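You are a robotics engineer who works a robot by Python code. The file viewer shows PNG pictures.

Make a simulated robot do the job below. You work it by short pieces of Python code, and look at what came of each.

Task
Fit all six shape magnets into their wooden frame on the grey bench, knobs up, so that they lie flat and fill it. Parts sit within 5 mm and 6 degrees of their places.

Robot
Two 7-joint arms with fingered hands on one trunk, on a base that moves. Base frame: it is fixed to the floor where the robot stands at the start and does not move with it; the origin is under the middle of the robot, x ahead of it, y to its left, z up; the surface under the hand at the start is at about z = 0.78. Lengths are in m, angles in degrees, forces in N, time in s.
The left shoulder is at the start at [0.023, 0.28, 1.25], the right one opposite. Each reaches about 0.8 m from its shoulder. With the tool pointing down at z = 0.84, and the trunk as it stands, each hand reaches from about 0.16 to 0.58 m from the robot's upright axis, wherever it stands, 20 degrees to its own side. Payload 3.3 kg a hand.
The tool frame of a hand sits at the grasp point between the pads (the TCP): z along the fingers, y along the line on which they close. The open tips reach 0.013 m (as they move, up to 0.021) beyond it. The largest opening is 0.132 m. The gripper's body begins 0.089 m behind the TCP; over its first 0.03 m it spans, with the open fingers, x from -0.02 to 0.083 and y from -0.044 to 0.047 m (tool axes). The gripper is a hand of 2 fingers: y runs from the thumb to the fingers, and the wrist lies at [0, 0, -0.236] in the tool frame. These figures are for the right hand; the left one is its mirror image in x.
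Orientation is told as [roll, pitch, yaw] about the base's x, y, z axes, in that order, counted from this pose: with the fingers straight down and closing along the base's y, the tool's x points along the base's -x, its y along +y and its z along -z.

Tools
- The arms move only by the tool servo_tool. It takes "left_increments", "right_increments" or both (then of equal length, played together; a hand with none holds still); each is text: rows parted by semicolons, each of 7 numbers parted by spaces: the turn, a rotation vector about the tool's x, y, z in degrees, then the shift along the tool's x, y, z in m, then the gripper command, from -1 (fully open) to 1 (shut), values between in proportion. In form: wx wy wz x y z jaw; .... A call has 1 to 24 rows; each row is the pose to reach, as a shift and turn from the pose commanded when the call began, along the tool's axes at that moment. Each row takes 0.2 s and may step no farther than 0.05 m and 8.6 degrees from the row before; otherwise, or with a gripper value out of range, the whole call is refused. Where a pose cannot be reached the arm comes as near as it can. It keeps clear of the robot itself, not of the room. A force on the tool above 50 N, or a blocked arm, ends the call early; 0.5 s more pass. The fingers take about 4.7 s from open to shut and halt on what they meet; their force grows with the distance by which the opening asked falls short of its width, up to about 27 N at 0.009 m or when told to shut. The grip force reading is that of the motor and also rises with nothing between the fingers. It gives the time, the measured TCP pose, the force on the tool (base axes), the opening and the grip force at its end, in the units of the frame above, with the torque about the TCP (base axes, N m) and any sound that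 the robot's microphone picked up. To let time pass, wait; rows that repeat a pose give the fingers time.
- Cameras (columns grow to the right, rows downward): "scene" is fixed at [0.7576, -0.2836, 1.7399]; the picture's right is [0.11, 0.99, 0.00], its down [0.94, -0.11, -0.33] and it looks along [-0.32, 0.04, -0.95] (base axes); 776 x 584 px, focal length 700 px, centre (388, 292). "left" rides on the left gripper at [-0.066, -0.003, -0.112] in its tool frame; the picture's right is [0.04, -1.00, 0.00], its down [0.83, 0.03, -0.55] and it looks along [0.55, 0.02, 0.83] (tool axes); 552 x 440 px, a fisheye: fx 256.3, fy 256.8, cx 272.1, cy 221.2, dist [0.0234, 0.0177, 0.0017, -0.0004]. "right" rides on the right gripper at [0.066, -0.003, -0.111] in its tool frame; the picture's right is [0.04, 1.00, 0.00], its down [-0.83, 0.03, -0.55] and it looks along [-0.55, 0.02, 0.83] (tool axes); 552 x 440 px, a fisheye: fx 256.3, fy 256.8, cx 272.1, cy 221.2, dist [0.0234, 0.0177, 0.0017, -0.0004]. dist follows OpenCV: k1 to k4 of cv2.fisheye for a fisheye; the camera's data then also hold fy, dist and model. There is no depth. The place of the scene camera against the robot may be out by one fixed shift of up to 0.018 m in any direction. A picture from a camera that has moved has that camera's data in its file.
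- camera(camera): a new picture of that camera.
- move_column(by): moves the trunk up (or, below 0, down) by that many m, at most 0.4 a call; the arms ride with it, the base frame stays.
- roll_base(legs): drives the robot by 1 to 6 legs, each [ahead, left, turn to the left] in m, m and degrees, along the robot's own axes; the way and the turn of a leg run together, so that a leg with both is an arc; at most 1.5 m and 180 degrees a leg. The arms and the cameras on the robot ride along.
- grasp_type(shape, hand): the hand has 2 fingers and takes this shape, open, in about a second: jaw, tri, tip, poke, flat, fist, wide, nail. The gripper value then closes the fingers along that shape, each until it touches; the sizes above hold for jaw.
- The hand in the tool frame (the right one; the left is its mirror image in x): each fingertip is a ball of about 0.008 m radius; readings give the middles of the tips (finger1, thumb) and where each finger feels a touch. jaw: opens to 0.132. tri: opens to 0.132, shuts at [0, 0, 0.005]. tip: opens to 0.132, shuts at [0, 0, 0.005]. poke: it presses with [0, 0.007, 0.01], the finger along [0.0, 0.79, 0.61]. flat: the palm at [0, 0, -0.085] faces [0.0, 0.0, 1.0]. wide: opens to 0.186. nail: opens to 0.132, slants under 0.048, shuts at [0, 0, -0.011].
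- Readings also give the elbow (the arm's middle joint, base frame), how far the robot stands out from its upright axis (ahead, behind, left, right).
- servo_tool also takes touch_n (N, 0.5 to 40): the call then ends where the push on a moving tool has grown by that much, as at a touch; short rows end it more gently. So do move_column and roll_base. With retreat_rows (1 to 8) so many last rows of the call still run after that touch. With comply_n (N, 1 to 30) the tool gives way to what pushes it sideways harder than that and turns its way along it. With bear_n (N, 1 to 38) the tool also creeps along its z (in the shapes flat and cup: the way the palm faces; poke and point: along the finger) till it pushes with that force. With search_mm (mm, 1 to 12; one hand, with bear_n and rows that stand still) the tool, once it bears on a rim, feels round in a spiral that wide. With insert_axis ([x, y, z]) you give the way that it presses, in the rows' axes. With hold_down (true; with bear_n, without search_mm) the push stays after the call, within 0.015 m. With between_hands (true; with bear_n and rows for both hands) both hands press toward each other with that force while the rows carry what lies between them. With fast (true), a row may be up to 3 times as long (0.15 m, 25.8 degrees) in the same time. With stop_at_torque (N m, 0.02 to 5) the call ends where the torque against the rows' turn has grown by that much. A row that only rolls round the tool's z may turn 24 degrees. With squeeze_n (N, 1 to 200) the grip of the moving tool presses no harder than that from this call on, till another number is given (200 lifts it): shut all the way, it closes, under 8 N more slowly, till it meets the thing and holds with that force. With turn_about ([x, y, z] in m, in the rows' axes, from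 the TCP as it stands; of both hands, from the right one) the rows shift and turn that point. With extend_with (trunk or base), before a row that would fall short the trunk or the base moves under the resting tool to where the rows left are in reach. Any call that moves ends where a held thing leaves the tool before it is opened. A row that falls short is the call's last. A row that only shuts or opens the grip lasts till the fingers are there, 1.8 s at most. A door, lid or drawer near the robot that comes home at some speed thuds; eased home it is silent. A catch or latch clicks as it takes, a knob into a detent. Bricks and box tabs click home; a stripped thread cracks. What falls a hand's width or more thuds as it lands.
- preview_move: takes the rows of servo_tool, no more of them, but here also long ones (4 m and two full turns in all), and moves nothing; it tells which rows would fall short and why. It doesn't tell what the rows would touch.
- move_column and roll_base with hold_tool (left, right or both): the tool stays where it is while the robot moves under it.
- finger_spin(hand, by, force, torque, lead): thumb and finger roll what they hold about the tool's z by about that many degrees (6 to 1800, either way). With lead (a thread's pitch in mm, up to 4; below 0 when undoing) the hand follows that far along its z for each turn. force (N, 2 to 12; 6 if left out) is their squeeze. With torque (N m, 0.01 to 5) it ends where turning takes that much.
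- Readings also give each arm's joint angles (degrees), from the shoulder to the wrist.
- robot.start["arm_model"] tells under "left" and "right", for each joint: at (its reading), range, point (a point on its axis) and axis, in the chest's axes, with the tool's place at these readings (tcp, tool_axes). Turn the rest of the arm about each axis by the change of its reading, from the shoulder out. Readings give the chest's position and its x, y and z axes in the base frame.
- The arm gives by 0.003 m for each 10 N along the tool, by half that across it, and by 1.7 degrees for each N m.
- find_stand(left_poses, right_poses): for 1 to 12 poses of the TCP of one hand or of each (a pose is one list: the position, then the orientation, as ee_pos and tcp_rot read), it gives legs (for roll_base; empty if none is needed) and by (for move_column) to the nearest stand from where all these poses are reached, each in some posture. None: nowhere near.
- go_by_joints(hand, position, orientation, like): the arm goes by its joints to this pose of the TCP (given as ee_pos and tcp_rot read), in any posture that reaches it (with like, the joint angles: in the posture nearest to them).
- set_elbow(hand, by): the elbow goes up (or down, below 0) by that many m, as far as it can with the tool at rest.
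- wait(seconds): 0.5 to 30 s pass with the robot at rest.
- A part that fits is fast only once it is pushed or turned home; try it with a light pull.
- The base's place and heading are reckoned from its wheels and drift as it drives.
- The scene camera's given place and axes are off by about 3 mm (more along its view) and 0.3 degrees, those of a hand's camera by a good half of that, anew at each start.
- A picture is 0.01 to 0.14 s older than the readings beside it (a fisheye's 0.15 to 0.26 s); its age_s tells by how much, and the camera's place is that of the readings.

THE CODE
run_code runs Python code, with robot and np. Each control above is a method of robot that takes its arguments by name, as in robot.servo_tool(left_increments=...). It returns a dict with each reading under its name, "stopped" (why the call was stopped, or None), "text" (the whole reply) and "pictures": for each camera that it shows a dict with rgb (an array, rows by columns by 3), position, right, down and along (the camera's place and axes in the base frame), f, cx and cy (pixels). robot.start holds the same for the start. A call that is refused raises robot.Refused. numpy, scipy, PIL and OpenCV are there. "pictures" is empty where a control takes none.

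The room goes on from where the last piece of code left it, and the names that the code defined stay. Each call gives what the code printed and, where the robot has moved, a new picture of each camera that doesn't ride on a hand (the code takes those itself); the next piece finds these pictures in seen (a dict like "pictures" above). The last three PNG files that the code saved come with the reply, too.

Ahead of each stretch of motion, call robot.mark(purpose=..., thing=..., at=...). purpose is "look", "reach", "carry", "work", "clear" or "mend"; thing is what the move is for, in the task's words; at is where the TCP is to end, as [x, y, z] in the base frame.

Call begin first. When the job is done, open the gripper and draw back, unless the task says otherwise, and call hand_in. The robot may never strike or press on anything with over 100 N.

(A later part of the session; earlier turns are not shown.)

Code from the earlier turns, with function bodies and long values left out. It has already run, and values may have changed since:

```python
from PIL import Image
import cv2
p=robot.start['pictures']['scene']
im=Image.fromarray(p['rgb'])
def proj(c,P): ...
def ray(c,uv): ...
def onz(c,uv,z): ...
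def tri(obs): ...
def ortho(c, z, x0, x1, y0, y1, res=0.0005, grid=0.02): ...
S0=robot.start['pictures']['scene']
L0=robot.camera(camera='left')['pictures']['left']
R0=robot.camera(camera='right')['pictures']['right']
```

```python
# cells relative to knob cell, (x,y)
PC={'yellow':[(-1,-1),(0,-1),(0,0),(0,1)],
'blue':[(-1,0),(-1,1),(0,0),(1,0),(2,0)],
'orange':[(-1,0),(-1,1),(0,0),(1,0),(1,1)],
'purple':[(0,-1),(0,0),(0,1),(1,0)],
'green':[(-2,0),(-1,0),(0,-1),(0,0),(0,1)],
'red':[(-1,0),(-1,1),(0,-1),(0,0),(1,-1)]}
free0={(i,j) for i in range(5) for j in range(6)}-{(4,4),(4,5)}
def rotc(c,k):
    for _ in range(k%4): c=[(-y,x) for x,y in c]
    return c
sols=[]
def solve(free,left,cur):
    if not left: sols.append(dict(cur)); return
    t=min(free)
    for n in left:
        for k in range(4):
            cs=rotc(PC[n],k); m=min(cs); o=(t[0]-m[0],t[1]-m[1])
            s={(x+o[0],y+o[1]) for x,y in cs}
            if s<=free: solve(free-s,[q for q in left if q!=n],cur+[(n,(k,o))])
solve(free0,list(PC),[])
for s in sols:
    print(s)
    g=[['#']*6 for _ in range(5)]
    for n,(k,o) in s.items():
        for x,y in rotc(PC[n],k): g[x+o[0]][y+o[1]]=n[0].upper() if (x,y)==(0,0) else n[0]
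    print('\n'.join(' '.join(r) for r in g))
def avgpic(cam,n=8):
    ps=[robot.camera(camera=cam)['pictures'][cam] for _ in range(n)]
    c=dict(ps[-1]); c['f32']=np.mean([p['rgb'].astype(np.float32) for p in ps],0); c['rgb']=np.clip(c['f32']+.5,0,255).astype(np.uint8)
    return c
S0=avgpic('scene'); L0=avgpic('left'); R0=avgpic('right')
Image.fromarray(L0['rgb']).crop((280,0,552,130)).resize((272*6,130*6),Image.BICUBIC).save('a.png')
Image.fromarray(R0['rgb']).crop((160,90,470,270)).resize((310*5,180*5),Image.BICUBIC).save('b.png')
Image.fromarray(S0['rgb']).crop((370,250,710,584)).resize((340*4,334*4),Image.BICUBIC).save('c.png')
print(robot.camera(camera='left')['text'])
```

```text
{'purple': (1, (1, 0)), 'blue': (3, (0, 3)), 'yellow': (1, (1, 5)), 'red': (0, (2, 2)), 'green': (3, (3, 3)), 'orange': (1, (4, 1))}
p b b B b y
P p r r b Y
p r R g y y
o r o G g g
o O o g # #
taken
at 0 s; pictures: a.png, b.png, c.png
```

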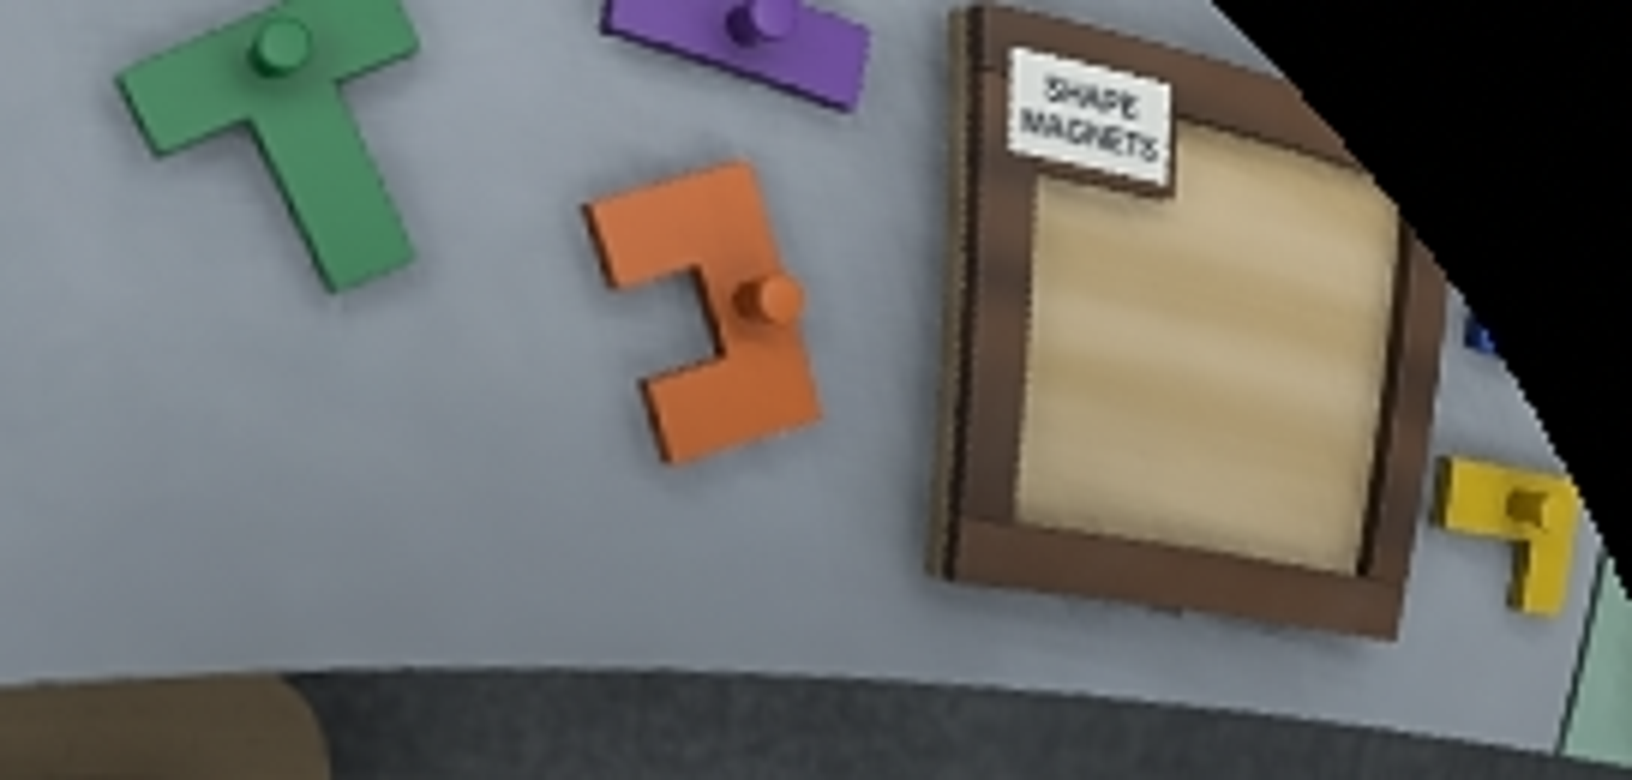

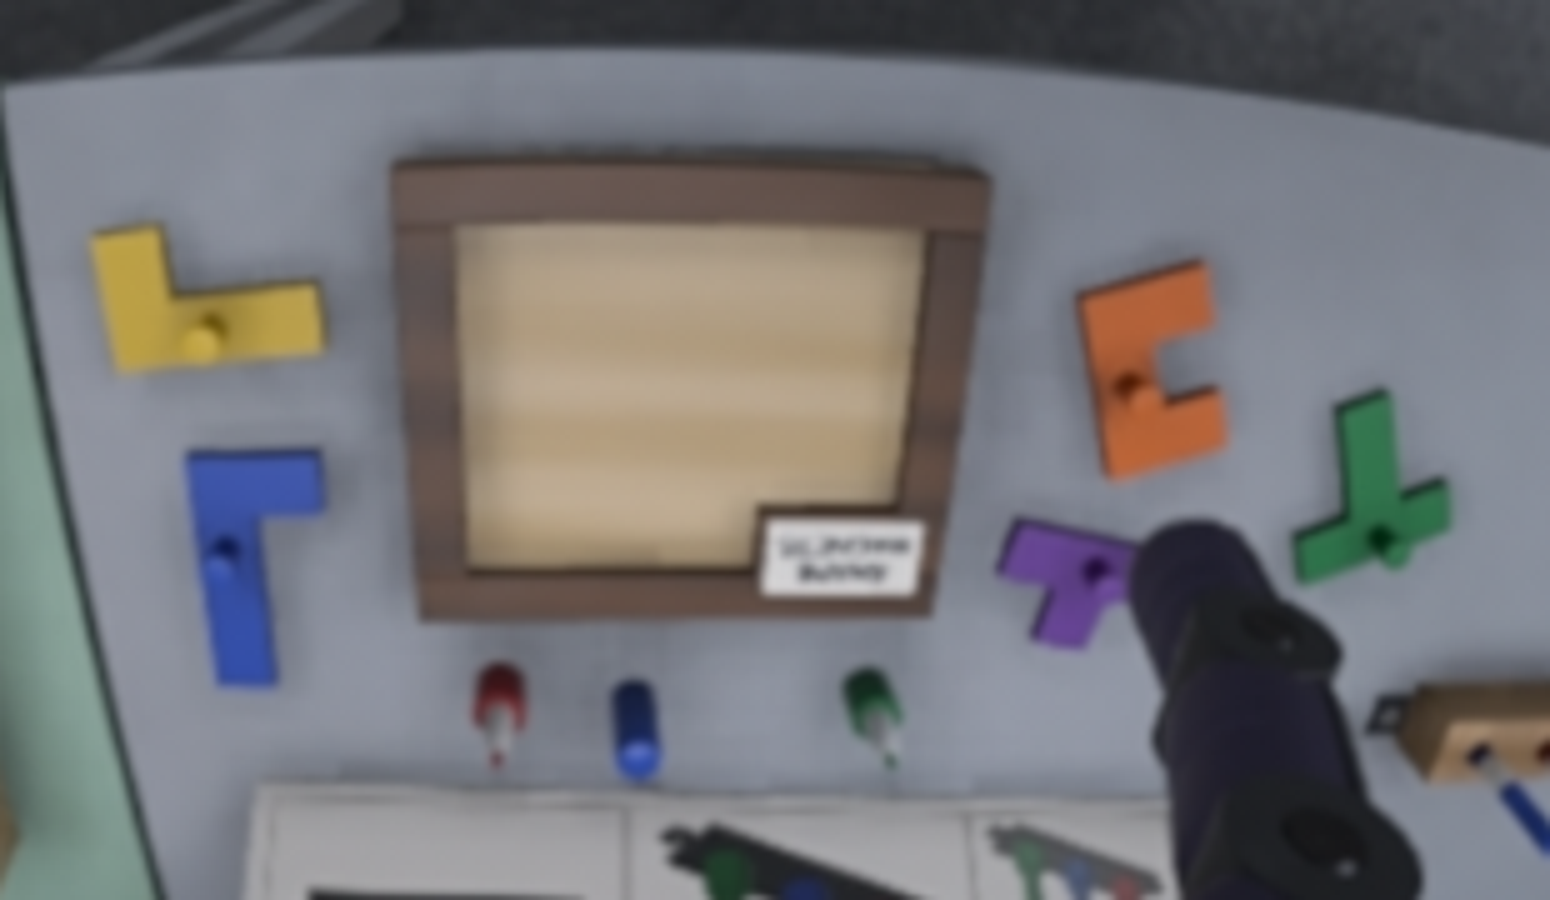

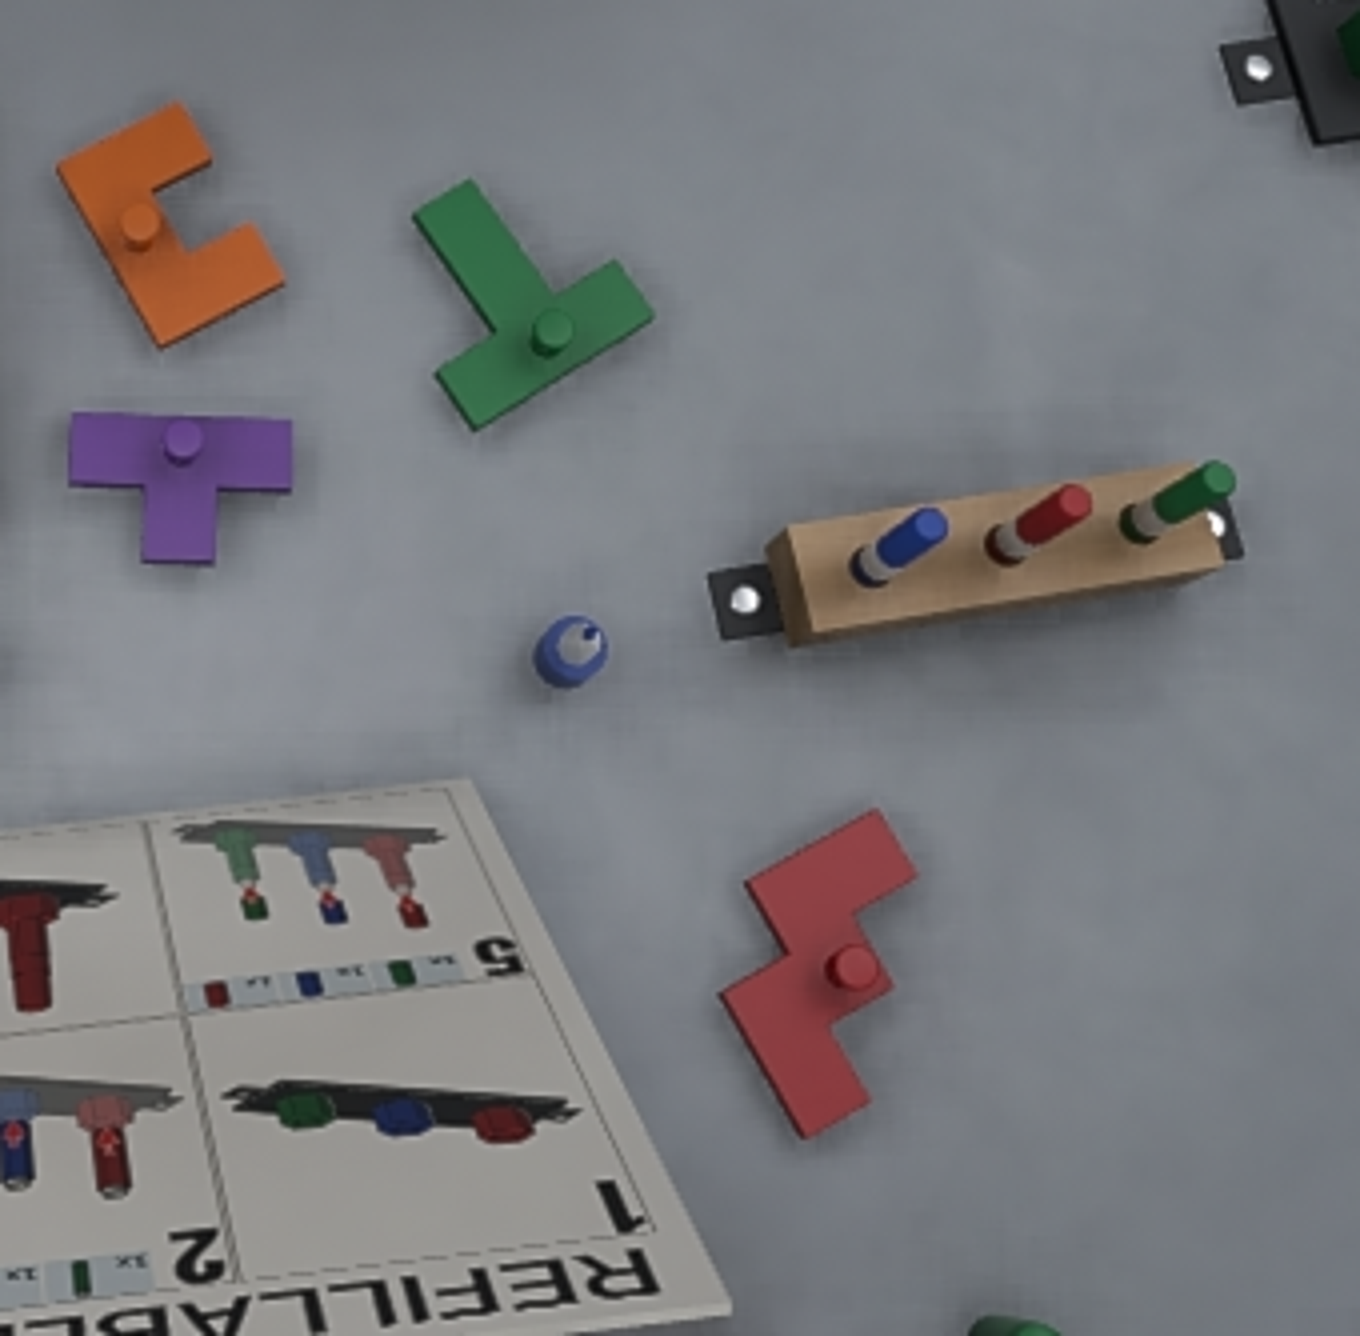

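```python
from scipy.spatial.transform import Rotation as Rot
from scipy.optimize import least_squares
from scipy.special import ndtr
from scipy.ndimage import map_coordinates
def outline(cells):
    E={}
    cs=set(cells)
    for x,y in cells:
        if (x,y-1) not in cs: E[(x-.5,y-.5)]=(x+.5,y-.5)
        if (x+1,y) not in cs: E[(x+.5,y-.5)]=(x+.5,y+.5)
        if (x,y+1) not in cs: E[(x+.5,y+.5)]=(x-.5,y+.5)
        if (x-1,y) not in cs: E[(x-.5,y+.5)]=(x-.5,y-.5)
    p0=min(E); V=[p0]
    while E[V[-1]]!=p0: V.append(E[V[-1]])
    V=np.array(V); out=[];N=[]
    for i in range(len(V)):
        a=V[i]-V[i-1]; b=V[(i+1)%len(V)]-V[i]
        if not np.allclose(a,b): out.append(V[i]); N.append(np.array([a[1],-a[0]])+np.array([b[1],-b[0]]))
    return np.array(out),np.array(N)   # CCW, outward corner offsets
OUT={n:outline(c) for n,c in PC.items()}
OUT['fin']=outline([(i-2,j-2.5) for i,j in free0])
OUT['fout']=outline([(i-2,j-2.5) for i in range(5) for j in range(6)])
def Rz(d): 
    return Rot.from_euler('z',d,degrees=True).as_matrix()
G=dict(a=0.027,g=0.001,zp=0.783,zf=0.793,c=0.001,w=0.021,h=0.008,hf=0.008)
POSE={'yellow':[0.455,-0.563,4.5],'blue':[0.541,-0.563,1],'orange':[0.457,-0.226,21],'purple':[0.537,-0.22,-8],'green':[0.513,-0.088,25],'red':[0.736,-0.028,21],'frame':[0.474,-0.394,2.4]}
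def local_poly(n,G):
    V,N=OUT[n]
    off={'fin':G['c'],'fout':G['w']}.get(n,-G['g'])
    return V*G['a']+N*off
def world_poly(n,G,POSE):
    p=POSE['frame' if n in('fin','fout') else n]; z=G['zf'] if n in('fin','fout') else (p[3] if len(p)>3 else G['zp'])
    L=local_poly(n,G); L=np.c_[L,np.zeros(len(L))]
    return L@Rz(p[2]).T+[p[0],p[1],z]
def corr(c,d):
    # d: shift (cam axes) and rotation (deg, cam axes)
    M=np.array([c['right'],c['down'],c['along']]).T
    U,_,Vt=np.linalg.svd(M); M=U@Vt
    o=dict(c); o['position']=np.array(c['position'])+M@np.array(d[:3])
    M2=M@Rot.from_rotvec(np.radians(d[3:6])).as_matrix()
    o['right'],o['down'],o['along']=M2.T
    return o
def edge_obs(c,W,h,sig,inward=False,rng=3.0,seg=6.0,mask=None,col=None,up=np.array([0,0,1.])):
    img=c.get('f32',None)
    if img is None: img=c['rgb'].astype(np.float32)
    H,Wd=img.shape[:2]; res=[]
    for i in range(len(W)):
        A,B=W[i],W[(i+1)%len(W)]; t=B-A; n=np.cross(t,up); n/=np.linalg.norm(n)
        if inward: n=-n
        Lp=np.linalg.norm(proj(c,A)-proj(c,B)); mg=1.5+1.5*sig
        if Lp<2*mg+2: continue
        k=max(1,int((Lp-2*mg)/seg)); e=np.linspace(mg/Lp,1-mg/Lp,k+1)
        for j in range(k):
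            u=(e[j]+e[j+1])/2; P=A+u*t; p=proj(c,P)
            pts=proj(c,A+np.linspace(e[j],e[j+1],7)[:,None]*t)
            tt=pts[-1]-pts[0]; tt/=np.linalg.norm(tt); m=np.array([tt[1],-tt[0]])
            if (proj(c,P+n*1e-3)-p)@m<0: m=-m
            w=(proj(c,P-h*up)-p)@m
            R=1.2+1.8*sig; ww=w if 0<w<R+2*sig else 0
            s=np.arange(-R-rng,R+rng+ww+.01,0.25)
            q=pts[None]+s[:,None,None]*m
            if q[...,0].min()<1 or q[...,1].min()<1 or q[...,0].max()>Wd-2 or q[...,1].max()>H-2: continue
            if mask is not None and mask[q[...,1].round().astype(int),q[...,0].round().astype(int)].any(): continue
            pr=cv2.remap(img,q[...,0].astype(np.float32),q[...,1].astype(np.float32),cv2.INTER_CUBIC).mean(1)
            if pr.sum(1).min()<8: continue
            best=None; sc=[]
            ds=np.arange(-rng,rng+.01,0.25)
            for d in ds:
                sel=(s>=d-R-1e-6)&(s<=d+R+ww+1e-6); x=s[sel]-d; y=pr[sel]
                i1=1-ndtr(x/sig)
                if ww>0:
                    o=ndtr((x-ww)/sig); X=np.c_[i1,1-i1-o,o]; X=np.vstack([X,[-0.4*1.0,1.0,0]]); y=np.vstack([y,[0,0,0]])
                else: X=np.c_[i1,1-i1]
                co=np.linalg.lstsq(X,y,rcond=None)[0]; r=np.sqrt(np.mean((X@co-y)**2)); con=max(np.linalg.norm(co[0]-co[-1]),np.linalg.norm(co[0]-co[1])*min(1,ww/2 if ww else 1))
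                v=(r+0.3)/(con+1e-6)
                if col is not None:
                    ang=np.arccos(np.clip(co[0]@col/np.linalg.norm(col)/(np.linalg.norm(co[0])+1e-9),-1,1))
                    if ang>0.15: v+=ang-0.15
                sc.append(v*v)
            sc=np.array(sc); b=sc.argmin()
            if b==0 or b==len(sc)-1: continue
            d=ds[b]+0.25*0.5*(sc[b-1]-sc[b+1])/(sc[b-1]-2*sc[b]+sc[b+1]+1e-12)
            if np.sqrt(sc[b])>0.09: continue
            res.append((i,u,*(p+d*m),*m,np.sqrt(sc[b]),w))
    return np.array(res).reshape(-1,8)
def eres(c,W,O):
    i=O[:,0].astype(int); P=W[i]+O[:,1:2]*(W[(i+1)%len(W)]-W[i])
    return ((proj(c,P)-O[:,2:4])*O[:,4:6]).sum(1)
def knobmask(c,P,up=np.array([0,0,1.]),m=None,r=0.008,hk=0.02):
    if m is None: m=np.zeros(c['rgb'].shape[:2],np.uint8)
    a=np.linspace(0,2*np.pi,16); ring=np.c_[r*np.cos(a),r*np.sin(a),0*a]
    q=proj(c,np.vstack([P+ring,P+ring+up*hk])); cv2.fillConvexPoly(m,cv2.convexHull(q.round().astype(np.int32)),1); return m
# coarse start from hand-picked points (ortho coords at z=.79)
def o2uv(c,px): return proj(c,[0.33+px[1]*.0005,-0.66+px[0]*.0005,0.79])
pts={'S':{'yellow':[(116,181),(165,177),(276,219),(280,268),(124,282)],'blue':[(169,352),(272,350),(274,400),(224,557),(174,558)],'orange':[(815,203),(910,163),(928,208),(967,305),(873,343)],'purple':[(806,383),(958,406),(951,456),(891,499),(842,492),(798,433)],'green':[(1063,266),(1109,245),(1202,316),(1222,360),(1083,427),(1061,383)],'red':[(1212,750),(1308,713),(1326,757),(1295,827),(1266,895),(1218,912),(1182,818)],'fout':[(325,123),(724,105),(740,453),(340,469)],'fin':[(367,162),(686,147),(379,428),(591,367)]},
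'R':{'yellow':[(119,164),(170,160),(277,202),(281,250),(128,265)],'blue':[(173,329),(273,327),(275,375),(227,531),(177,532)],'orange':[(806,181),(900,145),(918,189),(956,283),(864,319)],'purple':[(796,360),(884,471),(836,464),(790,408)],'green':[(1050,244),(1094,225),(1205,337),(1070,399)],'fout':[(329,120),(727,102),(742,447),(344,466)],'fin':[(371,158),(690,144),(380,425),(594,364)]},
'L':{'orange':[(821,195),(917,156),(935,202),(973,297),(880,335)],'green':[(1072,257),(1117,236),(1208,308),(1227,352)],'fout':[(305,126),(713,109),(725,457)],'fin':[(349,164),(675,151)]}}
CAM0={'S':S0,'R':R0,'L':L0}
PO=[]
for k in pts:
    for n in pts[k]:
        for px in pts[k][n]:
            uv=o2uv(CAM0[k],px); i=np.linalg.norm(proj(CAM0[k],world_poly(n,G,POSE))-uv,axis=1).argmin(); PO.append((k,n,i,uv))
gk=['a','g','zp','zf','c','w']; names=list(POSE)
D={k:np.zeros(6) for k in 'SRL'}
def pack(): return np.r_[[G[k] for k in gk],np.ravel([POSE[n][:3] for n in names]),D['S'],D['R'],D['L']]
def unpack(x):
    g=dict(G); g.update(zip(gk,x[:6])); p={n:list(x[6+3*i:9+3*i]) for i,n in enumerate(names)}; o=6+3*len(names)
    return g,p,{k:x[o+6*i:o+6*i+6] for i,k in enumerate('SRL')}
SP={'S':np.array([.008,.008,.009,.3,.3,.3]),'R':np.array([.002,.002,.003,.25,.25,.25])}; SP['L']=SP['R']
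def f(x):
    g,p,d=unpack(x); C={k:corr(CAM0[k],d[k]) for k in d}
    return np.r_[np.ravel([(proj(C[k],world_poly(n,g,p)[i])-uv)/0.5 for k,n,i,uv in PO]),np.ravel([d[k]/SP[k] for k in d])]
r=least_squares(f,pack(),x_scale='jac',loss='soft_l1'); G,POSE,D=unpack(r.x)
np.set_printoptions(precision=4,suppress=True,linewidth=160)
def show():
    print({k:round(float(v),4) for k,v in G.items()}); [print(n,np.array(p)) for n,p in POSE.items()]; print(D)
show(); print(np.std(r.fun))
SIG={'S':0.6,'L':0.6,'R':1.1}
for it in range(2):
    EO=[]
    for k in 'SRL':
        c=corr(CAM0[k],D[k])
        for n in OUT:
            if (k,n) in [('R','red'),('L','red'),('L','blue')]: continue
            m=knobmask(c,np.r_[POSE[n][:2],G['zp']]) if n in PC else None
            O=edge_obs(c,world_poly(n,G,POSE),G['h'] if n in PC else G['hf'],SIG[k],inward=n=='fin',rng=1.5,mask=m)
            if len(O): EO.append((k,n,O))
    def f(x):
        g,p,d=unpack(x); C={k:corr(CAM0[k],d[k]) for k in d}
        return np.r_[np.concatenate([eres(C[k],world_poly(n,g,p),O)/0.25 for k,n,O in EO]),np.ravel([d[k]/SP[k] for k in d])]
    r=least_squares(f,pack(),x_scale='jac',loss='soft_l1'); G,POSE,D=unpack(r.x)
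show()
for k,n,O in EO:
    e=eres(corr(CAM0[k],D[k]),world_poly(n,G,POSE),O); print(k,n,len(O),'%.2f %.2f'%(e.mean(),e.std()))
```

```text
{'a': 0.0263, 'g': 0.0006, 'zp': 0.78, 'zf': 0.7933, 'c': 0.0007, 'w': 0.0204, 'h': 0.008, 'hf': 0.008}
yellow [ 0.4512 -0.5607  5.2429]
blue [ 0.5404 -0.5627  1.2069]
orange [ 0.4568 -0.2237 22.1727]
purple [ 0.5357 -0.2181 -8.358 ]
green [ 0.5116 -0.0846 25.441 ]
red [ 0.7346 -0.0232 21.137 ]
frame [ 0.4733 -0.3914  2.4877]
{'S': array([-0.    , -0.003 ,  0.0001, -0.0672,  0.1118, -0.051 ]), 'R': array([-0.0002,  0.0008, -0.0012, -0.1994,  0.1147,  0.1295]), 'L': array([-0.0002, -0.0003,  0.0024, -0.0674, -0.296 , -0.1356])}
0.5450299541567772
{'a': 0.0262, 'g': 0.0007, 'zp': 0.7885, 'zf': 0.801, 'c': 0.0007, 'w': 0.0205, 'h': 0.008, 'hf': 0.008}
yellow [ 0.4511 -0.5587  5.4997]
blue [ 0.5397 -0.561   1.331 ]
orange [ 0.4563 -0.2254 22.043 ]
purple [ 0.5349 -0.2198 -8.3908]
green [ 0.5107 -0.0871 25.4826]
red [ 0.7317 -0.0273 21.1017]
frame [ 0.4729 -0.3914  2.5743]
{'S': array([-0.0028,  0.0076,  0.0026,  0.6508,  0.2148, -0.0635]), 'R': array([ 0.0001,  0.0005, -0.0029, -0.5962,  0.2268,  0.1207]), 'L': array([-0.0001, -0.0003,  0.0023, -0.0617,  0.1177,  0.0664])}
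S yellow 17 -0.03 0.06
S blue 25 0.03 0.06
S orange 21 0.03 0.05
S purple 16 0.00 0.14
S green 25 -0.02 0.08
S red 22 -0.05 0.12
S fin 57 -0.01 0.17
S fout 81 -0.01 0.14
R yellow 9 0.00 0.15
R blue 11 0.19 0.15
R orange 12 0.08 0.10
R purple 6 0.07 0.27
R green 10 0.13 0.10
R fin 43 0.04 0.23
R fout 62 -0.01 0.30
L yellow 3 0.07 0.20
L orange 13 0.02 0.07
L purple 5 -0.07 0.05
L green 12 -0.27 0.21
L fin 31 -0.01 0.11
L fout 30 -0.01 0.24
at 0 s; pictures: none, as the robot has not moved
```

```python
SOL=sols[0]
def target(n,G=None,F=None):
    G=G or globals()['G']; F=F if F is not None else POSE['frame']
    k,o=SOL[n]; p=Rz(F[2])@np.array([(o[0]-2)*G['a'],(o[1]-2.5)*G['a'],0])
    return np.array([F[0]+p[0],F[1]+p[1],F[2]+{0:0,1:90,2:180,3:-90}[k]])
for n in PC: print(n,target(n),target(n)[2]-POSE[n][2])
Sc,Rc,Lc=[corr(CAM0[k],D[k]) for k in 'SRL']
print('red tip',tri([(Sc,o2uv(S0,(390,540))),(Rc,o2uv(R0,(404,602)))]))
print('blue cap',tri([(Sc,o2uv(S0,(508,555))),(Rc,o2uv(R0,(521,595)))]))
print('green tip',tri([(Sc,o2uv(S0,(709,535))),(Rc,o2uv(R0,(738,595)))]))
print('pen blue',tri([(Sc,(370+930/4,250+525/4)),(Rc,(939/2,516/2))]))
print('pen red',tri([(Sc,(370+1073/4,250+502/4)),(Rc,(967/2,513/2))]))
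print('board low',tri([(Sc,o2uv(S0,(197,660))),(Rc,o2uv(R0,(200,635)))]))
print('board 3',tri([(Sc,o2uv(S0,(560,942))),(Rc,(616/2,748/2))]))
print('feet',onz(Rc,(470/2,178/2),0.03),onz(Rc,(365/2,205/2),0.03),onz(Rc,(960/2,225/2),0.03),onz(Rc,(1095/2,268/2),0.03))
print('base corner',tri([(Lc,(667/2,240/2)),(Rc,(655/2,112/2))]))
print('col',tri([(Lc,(652/2,305/2)),(Sc,(413,219))]),tri([(Lc,(650/2,375/2)),(Sc,(432,157))]),tri([(Lc,(645/2,478/2)),(Sc,(458,78))]))
YP={'yellow':-40,'blue':45,'orange':-20,'purple':-50,'green':70,'red':10}
ps={n:[[*POSE[n][:2],0.80,0,0,YP[n]],[*target(n)[:2],0.815,0,0,YP[n]+target(n)[2]-POSE[n][2]]] for n in PC}
tol=lambda L:[[float(v) for v in p] for p in L]
print(robot.find_stand(right_poses=tol(sum(ps.values(),[])))['text'])
print(robot.find_stand(right_poses=tol(sum([ps[n] for n in PC if n!='red'],[])))['text'])
print(robot.find_stand(right_poses=tol(ps['red']))['text'])
print(robot.find_stand(right_poses=tol(sum([ps[n] for n in PC if n not in('yellow','blue')],[])))['text'])
```

```text
yellow [ 0.4438 -0.3272 92.5743] 87.07461895217244
blue [  0.42    -0.3807 -87.4257] -88.75669228391102
orange [ 0.527  -0.4283 92.5743] 70.5313520325195
purple [ 0.4497 -0.458  92.5743] 100.96516357514365
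green [  0.4985  -0.3771 -87.4257] -112.90831782934711
red [ 0.4735 -0.4045  2.5743] -18.52741393965694
red tip (array([ 0.6041, -0.4548,  0.8334]), [array([ 0., -0.]), array([-0.,  0.])])
blue cap (array([ 0.6094, -0.4002,  0.8228]), [array([-0.1,  0. ]), array([ 0.1, -0. ])])
green tip (array([ 0.6015, -0.3029,  0.8335]), [array([ 0.3, -0.1]), array([-0.2,  0. ])])
pen blue (array([0.607 , 0.0032, 0.8786]), [array([ 0.2, -0.3]), array([-0.2,  0.1])])
pen red (array([0.6048, 0.0493, 0.8782]), [array([ 0.2, -0.3]), array([-0.2,  0.1])])
board low (array([ 0.6561, -0.5593,  0.789 ]), [array([-0.3,  0. ]), array([ 0.2, -0. ])])
board 3 (array([ 0.7885, -0.3555,  1.0117]), [array([ 1.2, -0.5]), array([-0.6,  0.1])])
feet [ 0.4012 -0.5975  0.03  ] [ 0.4557 -0.8432  0.03  ] [0.3477 0.692  0.03  ] [0.3363 1.3911 0.03  ]
base corner (array([ 0.2296, -0.2379,  0.2316]), [array([ 1.2, -3.8]), array([ 1.8, -3.9])])
col (array([ 0.1538, -0.1625,  0.4472]), [array([-0.3, -0.8]), array([-0.6, -1.2])]) (array([ 0.1157, -0.129 ,  0.621 ]), [array([-0.3, -1.1]), array([-0.5, -1.6])]) (array([ 0.086, -0.094,  0.804]), [array([ 0. , -0.8]), array([ 0. , -1.1])])
legs: [[0.15, 0.0, 0.0], [0.0, 0.0, 30.0]]
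by: 0.0
legs: [[0.15, 0.0, 0.0]]
by: -0.2
legs: [[0.15, 0.075, 0.0], [0.0, 0.0, 30.0]]
by: -0.1
legs: [[0.225, 0.225, 0.0]]
by: -0.2
at 0 s; pictures: scene
```

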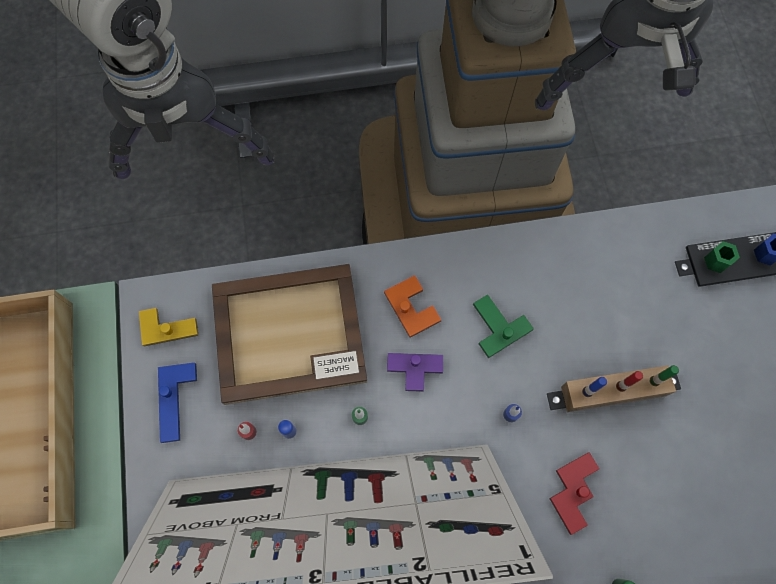

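```python
AM=robot.start['arm_model']['right']; q0=np.array(AM['at']); RG=np.array(AM['range']); AP=np.array(AM['point']); AX=np.array(AM['axis']); AX=AX/np.linalg.norm(AX,axis=1,keepdims=True)
def rodr(a,t):
    K=np.array([[0,-a[2],a[1]],[a[2],0,-a[0]],[-a[1],a[0],0]]); return np.eye(3)+np.sin(t)*K+(1-np.cos(t))*K@K
def fk(q):
    R=np.eye(3); t=np.zeros(3); ps=[];ax=[]
    for i in range(7):
        ps.append(R@AP[i]+t); ax.append(R@AX[i])
        Ri=rodr(AX[i],np.radians(q[i]-q0[i])); t=t+R@(AP[i]-Ri@AP[i]); R=R@Ri
    return R@np.array(AM['tcp'])+t,R@np.array(AM['tool_axes']).T,np.array(ps),np.array(ax)
RT0=np.diag([-1.,1,-1])
def toolR(rpy): return Rot.from_euler('xyz',rpy,degrees=True).as_matrix()@RT0
def ik(p,R,q,n=60):
    q=np.array(q,float); mid=RG.mean(1); half=(RG[:,1]-RG[:,0])/2
    for it in range(n):
        pp,RR,ps,ax=fk(q); e=np.r_[p-pp,0.3*Rot.from_matrix(R@RR.T).as_rotvec()]
        J=np.vstack([np.cross(ax,pp-ps).T,0.3*ax.T]); Ji=J.T@np.linalg.inv(J@J.T+1e-4*np.eye(6))
        u=(q-mid)/half; dq=Ji@e+(np.eye(7)-Ji@J)@(-0.3*u**5)*(it<n-8)
        dq*=min(1,0.3/np.abs(dq).max()); q=np.clip(q+np.degrees(dq),RG[:,0],RG[:,1])
    return q,np.linalg.norm(e)
def ikw(P,yaw,st,q=q0):
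    Rb=Rz(st[2]); return ik(Rb.T@(np.array(P)-[st[0],st[1],1.249+st[3]])-[0.005,0,0],Rb.T@toolR([0,0,yaw]),q)
for st in [(0.15,0,30,0),(0.14,0,25,-0.08)]:
    print(st)
    for n,P in [(n,[*POSE[n][:2],0.80]) for n in PC]+[('t'+n,[*target(n)[:2],0.815]) for n in ['yellow','purple','orange']]:
        s=''
        for yaw in [-90,-60,-30,0,30,60,90,120]:
            q,e=ikw(P,yaw,st); s+=' %4d:%s'%(yaw,'%3d'%np.min(np.minimum(q-RG[:,0],RG[:,1]-q)) if e<1e-3 else ' xx')
        q,e=ikw(P,30,st); print('%8s'%n,s,q.round(),(Rz(st[2])@fk(q)[2][3]+[st[0],st[1],1.249+st[3]]).round(2))
```

```text
(0.15, 0, 30, 0)
  yellow   -90:  3  -60:  3  -30:  3    0: 43   30: 43   60: 43   90: 43  120: 43 [-11. 104. -93.  95.  14.   8.   1.] [ 0.45 -0.48  1.29]
    blue   -90:  6  -60:  6  -30: 45    0: 45   30: 45   60: 45   90: 45  120: 45 [ -0. 101. -80.  83. -10.  19.  -1.] [ 0.45 -0.48  1.28]
  orange   -90: xx  -60: xx  -30: xx    0: xx   30: xx   60: xx   90: xx  120: xx [-66. 140.   5. 139. -16. -39.  61.] [ 0.58 -0.29  1.32]
  purple   -90: xx  -60: xx  -30: xx    0: xx   30: xx   60: xx   90: xx  120: xx [-66. 136.   8. 125. -21. -20.  57.] [ 0.58 -0.3   1.31]
   green   -90: xx  -60: xx  -30: xx    0: xx   30: xx   60: xx   90: xx  120: xx [-66. 147.  30. 124. -35. -18.  85.] [ 0.58 -0.24  1.33]
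     red   -90: xx  -60: xx  -30: xx    0: xx   30: xx   60: xx   90: xx  120: xx [-66. 147.  28.  71. -30.  23.  61.] [ 0.58 -0.24  1.33]
 tyellow   -90:  6  -60:  6  -30:  6    0:  6   30:  6   60:  7   90:  7  120:  7 [-59.  63.  28. 136. -75. -34.  22.] [ 0.36 -0.51  1.17]
 tpurple   -90:  0  -60:  0  -30:  0    0:  0   30: 25   60: 25   90: 25  120: 25 [ -4. 109. -85. 119.  -1.  -9.   2.] [ 0.45 -0.47  1.32]
 torange   -90:  4  -60:  4  -30:  4    0: 31   30: 31   60: 31   90: 31  120: 31 [  3. 105. -67. 112. -25.  -5.   9.] [ 0.45 -0.48  1.3 ]
(0.14, 0, 25, -0.08)
  yellow   -90: xx  -60: xx  -30: 28    0: 28   30: 28   60: 28   90: 28  120: 28 [ 20. 119. -90. 105. -22.  13. -10.] [ 0.35 -0.51  1.28]
    blue   -90: 39  -60: 38  -30: 38    0: 38   30: 38   60: 38   90: 37  120: 36 [ 13. 109. -67.  88. -37.  20. -11.] [ 0.39 -0.5   1.24]
  orange   -90: xx  -60: xx  -30: xx    0: xx   30: xx   60: xx   90: xx  120: xx [-61. 135.  18. 144. -41. -23.  70.] [ 0.54 -0.34  1.25]
  purple   -90: xx  -60:  7  -30:  7    0:  7   30:  7   60:  7   90:  7  120:  7 [-58. 133.  20. 129. -41.  -7.  59.] [ 0.53 -0.35  1.26]
   green   -90: xx  -60: xx  -30: xx    0: xx   30: xx   60: xx   90: xx  120: xx [-66. 147.  44. 124. -50.  -5.  84.] [ 0.55 -0.27  1.26]
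     red   -90: xx  -60: xx  -30: xx    0: xx   30: xx   60: xx   90: xx  120: xx [-66. 147.  34.  64. -40.  32.  55.] [ 0.55 -0.28  1.25]
 tyellow   -90: xx  -60: xx  -30: xx    0: xx   30: xx   60: xx   90: xx  120: xx [-10. 110. -31. 144. -48. -19.  39.] [ 0.42 -0.48  1.25]
 tpurple   -90: xx  -60: xx  -30: xx    0: 17   30: 17   60: 17   90: 17  120: 17 [ 25. 121. -79. 127. -35.  -2.   3.] [ 0.34 -0.5   1.29]
 torange   -90: xx  -60: xx  -30: 26    0: 26   30: 26   60: 26   90: 26  120: 26 [  9. 112. -51. 117. -45.   3.  12.] [ 0.39 -0.5   1.26]
at 0 s; pictures: none, as the robot has not moved
```

```python
rs=np.random.RandomState(0)
def marg(q): return np.min(np.minimum(q-RG[:,0],RG[:,1]-q))
def allik(P,yaw,st,n=25):
    out=[]
    for i in range(n):
        q,e=ikw(P,yaw,st,rs.uniform(RG[:,0],RG[:,1]))
        if e<1e-3 and not any(np.abs(q-o).max()<20 for o in out): out.append(q)
    return sorted(out,key=lambda q:-marg(q))
for st in [(0.15,0,30,0),(0.13,0,0,0)]:
  print(st)
  for n,P in [(n,[*POSE[n][:2],0.80]) for n in PC]+[('t'+n,[*target(n)[:2],0.815]) for n in ['yellow','purple','orange']]:
    for q in allik(P,20,st)[:3]: print(n,q.round(),round(marg(q)),(Rz(st[2])@fk(q)[2][3]+[st[0],st[1],1.249+st[3]]).round(2))
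```

```text
(0.15, 0, 30, 0)
yellow [132.  75. 110.  94.  28.   6.  19.] 37 [ 0.48 -0.46  1.28]
yellow [ 100.  130. -127.   90.  -61.   -6.  -30.] 17 [ 0.28 -0.52  1.21]
yellow [-62.  42.  63.  85. -80. -20. -40.] 4 [ 0.26 -0.5   1.14]
blue [  8. 101. -86.  82. -13.  18.   7.] 46 [ 0.45 -0.49  1.28]
blue [137.  75. 124.  83.  10.  18.  22.] 23 [ 0.49 -0.46  1.28]
blue [ 80.  58. 130.  75.  58.   3.  54.] 17 [ 0.54 -0.39  1.21]
orange [ 50.  70. -94. 136. -68. -39.  69.] 8 [ 0.52 -0.41  1.17]
orange [ 80. -14. 134. 136.  61. -39.  74.] 8 [ 0.52 -0.05  1.18]
orange [ -31.    7.    5.  136.   30. -108. -110.] 7 [ 0.21 -0.33  0.99]
purple [ 59.  70. -93. 122. -66. -26.  57.] 18 [ 0.53 -0.41  1.18]
purple [ 84. -14. 127. 122.  59. -24.  87.] 9 [ 0.52 -0.05  1.21]
purple [ -11.   -5.   26.  124.    2. -113. -108.] 2 [ 0.27 -0.24  0.96]
green [  75.   39. -110.  117.  -68.  -23.   85.] 16 [ 0.59 -0.26  1.18]
green [  -7.    6.  -11.  120.   11. -113.  -78.] 2 [ 0.31 -0.26  0.96]
red [ 47.  10.   4.  40. -59. -86. -31.] 25 [ 0.53 -0.16  1.08]
red [  43.   -1.   -3.   48.   46.  -92. -124.] 22 [ 0.49 -0.12  1.06]
red [  39.    1.   -1.   55.   25.  -95. -105.] 20 [ 0.48 -0.14  1.04]
tyellow [ 82.  22. 133. 136.  65. -33.  37.] 8 [ 0.59 -0.21  1.2 ]
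tyellow [ 30.  97. -89. 136. -38. -33.  33.] 8 [ 0.45 -0.49  1.26]
tyellow [155.  79. 137. 137. -27. -33.  34.] 7 [ 0.48 -0.47  1.28]
tpurple [130.  65. 120. 118.  22. -10.  19.] 26 [ 0.51 -0.43  1.31]
tpurple [  30.  111. -105.  119.  -16.  -10.    7.] 25 [ 0.4  -0.5   1.31]
tpurple [-14. 110. -79. 119.   4.  -9.  13.] 25 [ 0.46 -0.47  1.32]
torange [ 37. 104. -91. 112. -36.  -7.  15.] 32 [ 0.43 -0.5   1.28]
torange [ -4. 106. -63. 112. -22.  -5.  20.] 32 [ 0.46 -0.47  1.31]
torange [ 88.  34. 125. 110.  59. -12.  49.] 22 [ 0.59 -0.28  1.23]
(0.13, 0, 0, 0)
yellow [ 63.  68. -88.  70. -65.  -1. -19.] 19 [ 0.27 -0.54  1.19]
yellow [ 79.  15. 114.  69.  67.  -3.  74.] 17 [ 0.41 -0.38  1.19]
yellow [  24.   15.   57.   75.  -49. -106. -119.] 9 [ 0.27 -0.38  1.01]
blue [ 44.  36.  18.  29. -59. -77. -90.] 25 [ 0.32 -0.46  1.1 ]
blue [  74.   41. -116.   26.  -61.   26.  -25.] 23 [ 0.37 -0.45  1.17]
blue [ 59.  22.  41.  18.  64. -62. 150.] 16 [ 0.38 -0.4   1.14]
orange [  78.   30. -109.  103.  -67.  -15.   51.] 17 [ 0.4  -0.4   1.19]
orange [   4.    0.  -12.  108.    4. -112. -102.] 3 [ 0.2  -0.27  0.96]
purple [  78.   22. -107.   78.  -67.   -6.   36.] 17 [ 0.42 -0.36  1.19]
purple [  19.   -2.  -10.   88.    5. -107. -104.] 8 [ 0.27 -0.26  0.99]
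purple [  19.   -7.    2.   87.  -23. -107.  -87.] 8 [ 0.27 -0.25  0.99]
green [  78.    1. -109.   70.  -68.   -5.   51.] 16 [ 0.43 -0.26  1.18]
green [  20.  -11.  -24.   82.   -6. -105.  -78.] 10 [ 0.27 -0.21  0.99]
green [  22.   -9.  -33.   81.   20. -105.  -95.] 10 [ 0.28 -0.22  1.  ]
tyellow [  77.   51. -106.  108.  -68.  -15.   36.] 16 [ 0.34 -0.49  1.2 ]
tpurple [ 85.  -4. 117.  95.  63.  -7.  70.] 19 [ 0.44 -0.28  1.21]
tpurple [ 69.  67. -94.  94. -68.  -9.   6.] 16 [ 0.28 -0.53  1.2 ]
tpurple [  15.    1.   41.  100.  -22. -114. -130.] 1 [ 0.24 -0.3   0.98]
torange [  79.   50. -104.   75.  -66.   -1.    6.] 18 [ 0.35 -0.48  1.2 ]
torange [ 84.  -7. 115.  76.  64.   0.  89.] 16 [ 0.44 -0.27  1.21]
torange [  23.    6.   26.   84.  -15. -108. -122.] 7 [ 0.28 -0.32  1.  ]
at 0 s; pictures: none, as the robot has not moved
```

```python
st=(0.144,0.024,27,0); qB=np.array([75,35,-108,90,-66,-5,40.])
q=qB
seq=[]
for n in ['red','green','orange','purple','blue','yellow']:
    y0=YP[n]; y1=y0+target(n)[2]-POSE[n][2]
    seq+=[(n,[*POSE[n][:2],0.88],y0),(n,[*POSE[n][:2],0.80],y0),('t',[*target(n)[:2],0.86],y1),('t',[*target(n)[:2],0.812],y1)]
for n,P,y in seq:
    q,e=ikw(P,y,st,q); print(n,np.round(P,2),round(y),q.round(),'%.4f'%e,round(marg(q)),(Rz(st[2])@fk(q)[2][3]+[st[0],st[1],1.249+st[3]]).round(2))
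Pb=Rz(-27)@(np.array([0.72,-0.035,1.05])-[st[0],st[1],0]); print(Pb)
q1,e=ikw(Pb,-17,(0,0,0,0),qB); print(q1,e)
for u in np.linspace(0,1,9):
    p,R,ps_,_=fk(q0+(q1-q0)*u); print((p+[0.007,0,1.249]).round(3),R[:,2].round(2),(ps_[3]+[0,0,1.249]).round(2))
print('knob',tri([(Sc,(370+141/4-.5,250+222/4-.5)),(Lc,(280+777/6-.5,297/6-.5))]),tri([(Sc,(370+554/4-.5,250+328/4-.5)),(Lc,(280+282/6-.5,42/6-.5))]))
```

```text
red [ 0.73 -0.03  0.88] 10 [  89.   19. -114.   45.  -72.   17.   46.] 0.0000 12 [ 0.57 -0.15  1.24]
red [ 0.73 -0.03  0.8 ] 10 [  78.   10. -123.   26.  -61.   25.   43.] 0.0000 23 [ 0.55 -0.11  1.17]
t [ 0.47 -0.4   0.86] -9 [ 31. 112. -83. 125. -38.  -8.  45.] 0.0000 19 [ 0.37 -0.48  1.32]
t [ 0.47 -0.4   0.81] -9 [ 11. 105. -76. 119. -26. -11.  45.] 0.0000 25 [ 0.41 -0.47  1.3 ]
green [ 0.51 -0.09  0.88] 70 [  94.   41. -115.  128.  -70.  -11.   41.] 0.0000 14 [ 0.57 -0.26  1.26]
green [ 0.51 -0.09  0.8 ] 70 [  75.   41. -109.  116.  -68.  -22.   29.] 0.0000 16 [ 0.56 -0.27  1.18]
t [ 0.5  -0.38  0.86] -43 [ 32. 107. -75. 124. -47.  -9.  86.] 0.0000 20 [ 0.39 -0.48  1.3 ]
t [ 0.5  -0.38  0.81] -43 [ 16. 100. -70. 118. -37. -13.  84.] 0.0000 26 [ 0.42 -0.47  1.28]
orange [ 0.46 -0.23  0.88] -20 [  83.   76. -108.  144.  -78.  -22.  118.] 0.0367 0 [ 0.49 -0.42  1.23]
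orange [ 0.46 -0.23  0.8 ] -20 [ 49.  73. -91. 133. -66. -35. 100.] 0.0000 11 [ 0.48 -0.42  1.18]
t [ 0.53 -0.43  0.86] 51 [ 26. 108. -73. 112. -42.   1. -17.] 0.0000 32 [ 0.39 -0.48  1.31]
t [ 0.53 -0.43  0.81] 51 [ 13. 101. -68. 106. -34.  -2. -17.] 0.0000 38 [ 0.42 -0.47  1.28]
purple [ 0.53 -0.22  0.88] -50 [  85.   74. -104.  131.  -77.  -13.  132.] 0.0000 7 [ 0.5  -0.41  1.24]
purple [ 0.53 -0.22  0.8 ] -50 [ 58.  70. -91. 118. -67. -23. 120.] 0.0000 17 [ 0.5  -0.4   1.18]
t [ 0.45 -0.46  0.86] 51 [ 22. 117. -91. 119. -22.  -2. -23.] 0.0000 25 [ 0.37 -0.48  1.35]
t [ 0.45 -0.46  0.81] 51 [  1. 108. -82. 113.  -9.  -5. -21.] 0.0000 31 [ 0.42 -0.47  1.32]
blue [ 0.54 -0.56  0.88] 45 [  5. 111. -74.  85. -23.  26. -22.] 0.0000 36 [ 0.41 -0.47  1.33]
blue [ 0.54 -0.56  0.8 ] 45 [  0.  97. -71.  74. -21.  23. -24.] 0.0000 50 [ 0.42 -0.47  1.26]
t [ 0.42 -0.38  0.86] -44 [  7. 116. -79. 136. -18. -19.  81.] 0.0000 8 [ 0.4  -0.46  1.35]
t [ 0.42 -0.38  0.81] -44 [ -1. 106. -76. 129. -13. -22.  80.] 0.0000 15 [ 0.42 -0.47  1.3 ]
yellow [ 0.45 -0.56  0.88] -40 [ -3. 118. -92. 100.   5.  18.  68.] 0.0000 29 [ 0.41 -0.45  1.36]
yellow [ 0.45 -0.56  0.8 ] -40 [-10. 103. -87.  90.   7.  14.  69.] 0.0000 44 [ 0.42 -0.47  1.29]
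t [ 0.44 -0.33  0.86] 47 [ -0. 108. -56. 140. -36. -23.   8.] 0.0000 4 [ 0.43 -0.46  1.32]
t [ 0.44 -0.33  0.81] 47 [  1.  98. -60. 132. -35. -28.   3.] 0.0000 12 [ 0.43 -0.47  1.27]
[ 0.4864 -0.3141  1.05  ]
[ 117.6439   20.3074 -130.0879   62.9216  -75.7367   36.4421   54.9375] 1.079588300353913e-14
[ 0.368 -0.436  1.105] [ 0.02 -0.   -1.  ] [ 0.14 -0.47  1.43]
[ 0.33  -0.522  1.1  ] [ 0.13  0.13 -0.98] [ 0.07 -0.52  1.4 ]
[ 0.301 -0.542  1.046] [ 0.21  0.32 -0.92] [ 0.03 -0.56  1.33]
[ 0.304 -0.499  0.981] [ 0.22  0.53 -0.82] [ 0.04 -0.57  1.26]
[ 0.332 -0.416  0.937] [ 0.14  0.68 -0.72] [ 0.08 -0.56  1.21]
[ 0.362 -0.331  0.925] [-0.02  0.73 -0.69] [ 0.16 -0.53  1.19]
[ 0.391 -0.277  0.934] [-0.16  0.62 -0.77] [ 0.22 -0.48  1.22]
[ 0.432 -0.273  0.967] [-0.17  0.36 -0.92] [ 0.27 -0.42  1.28]
[ 0.488 -0.314  1.05 ] [ 0.  0. -1.] [ 0.27 -0.36  1.37]
knob (array([ 0.4564, -0.2245,  0.8055]), [array([0.2, 0.2]), array([0.1, 0.2])]) (array([ 0.5107, -0.0869,  0.8049]), [array([0.3, 0.2]), array([0.2, 0.2])])
at 0 s; pictures: none, as the robot has not moved
```

```python
robot.mark(purpose='reach',thing='blue shape magnet',at=[0.54,-0.561,0.80])
last=robot.roll_base(legs=[[0.15,0,0]])
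print(last['text'])
S1=avgpic('scene',4); L1=avgpic('left',4); R1=avgpic('right',4); rd1=last
Image.fromarray(L1['rgb']).resize((1104,880),Image.BICUBIC).save('a.png')
Image.fromarray(R1['rgb']).resize((1104,880),Image.BICUBIC).save('b.png')
```

```text
time: 1.6
left_ee_pos: [0.4966, -0.0013, 1.1144]
left_tcp_rot: [0.1, 0.1, -0.3]
left_wrist_force: [-0.4, 0.6, 0.6]
left_moment: [0.03, 0.06, 0.0]
left_gripper_width: 0.1318
left_grip_force: 0.1
left_shape: jaw
left_fingertips: [[0.0001, 0.0737, 0.0042], [0.0003, -0.0747, 0.0043]]
left_joint angles: [126.7, -11.3, -98.3, 76.8, -83.3, 37.6, -92.3]
left_elbow: [0.401, 0.191, 1.41]
right_ee_pos: [0.5183, -0.4427, 1.0957]
right_tcp_rot: [0.1, 0.2, -0.2]
right_wrist_force: [-0.1, -0.2, -0.1]
right_moment: [-0.01, 0.03, 0.0]
right_gripper_width: 0.132
right_grip_force: 0.2
right_shape: jaw
right_fingertips: [[0.0009, 0.0748, 0.0048], [-0.0001, -0.0745, 0.0049]]
right_joint angles: [-28.5, 135.9, 27.0, 99.3, -71.0, 36.1, 38.2]
right_elbow: [0.2979, -0.4718, 1.4286]
trunk travel left (down, up): [-0.531, 0.23]
robot x, y, heading: [0.146, -0.0034, -0.1]
stands out: [0.439, 0.282, 0.339, 0.552]
chest position: [0.1589, -0.002, 1.248]
chest axes: [[0.9998, -0.0047, -0.0197], [0.0047, 1.0, 0.0021], [0.0197, -0.0022, 0.9998]]
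at 2 s; pictures: scene, a.png, b.png
```

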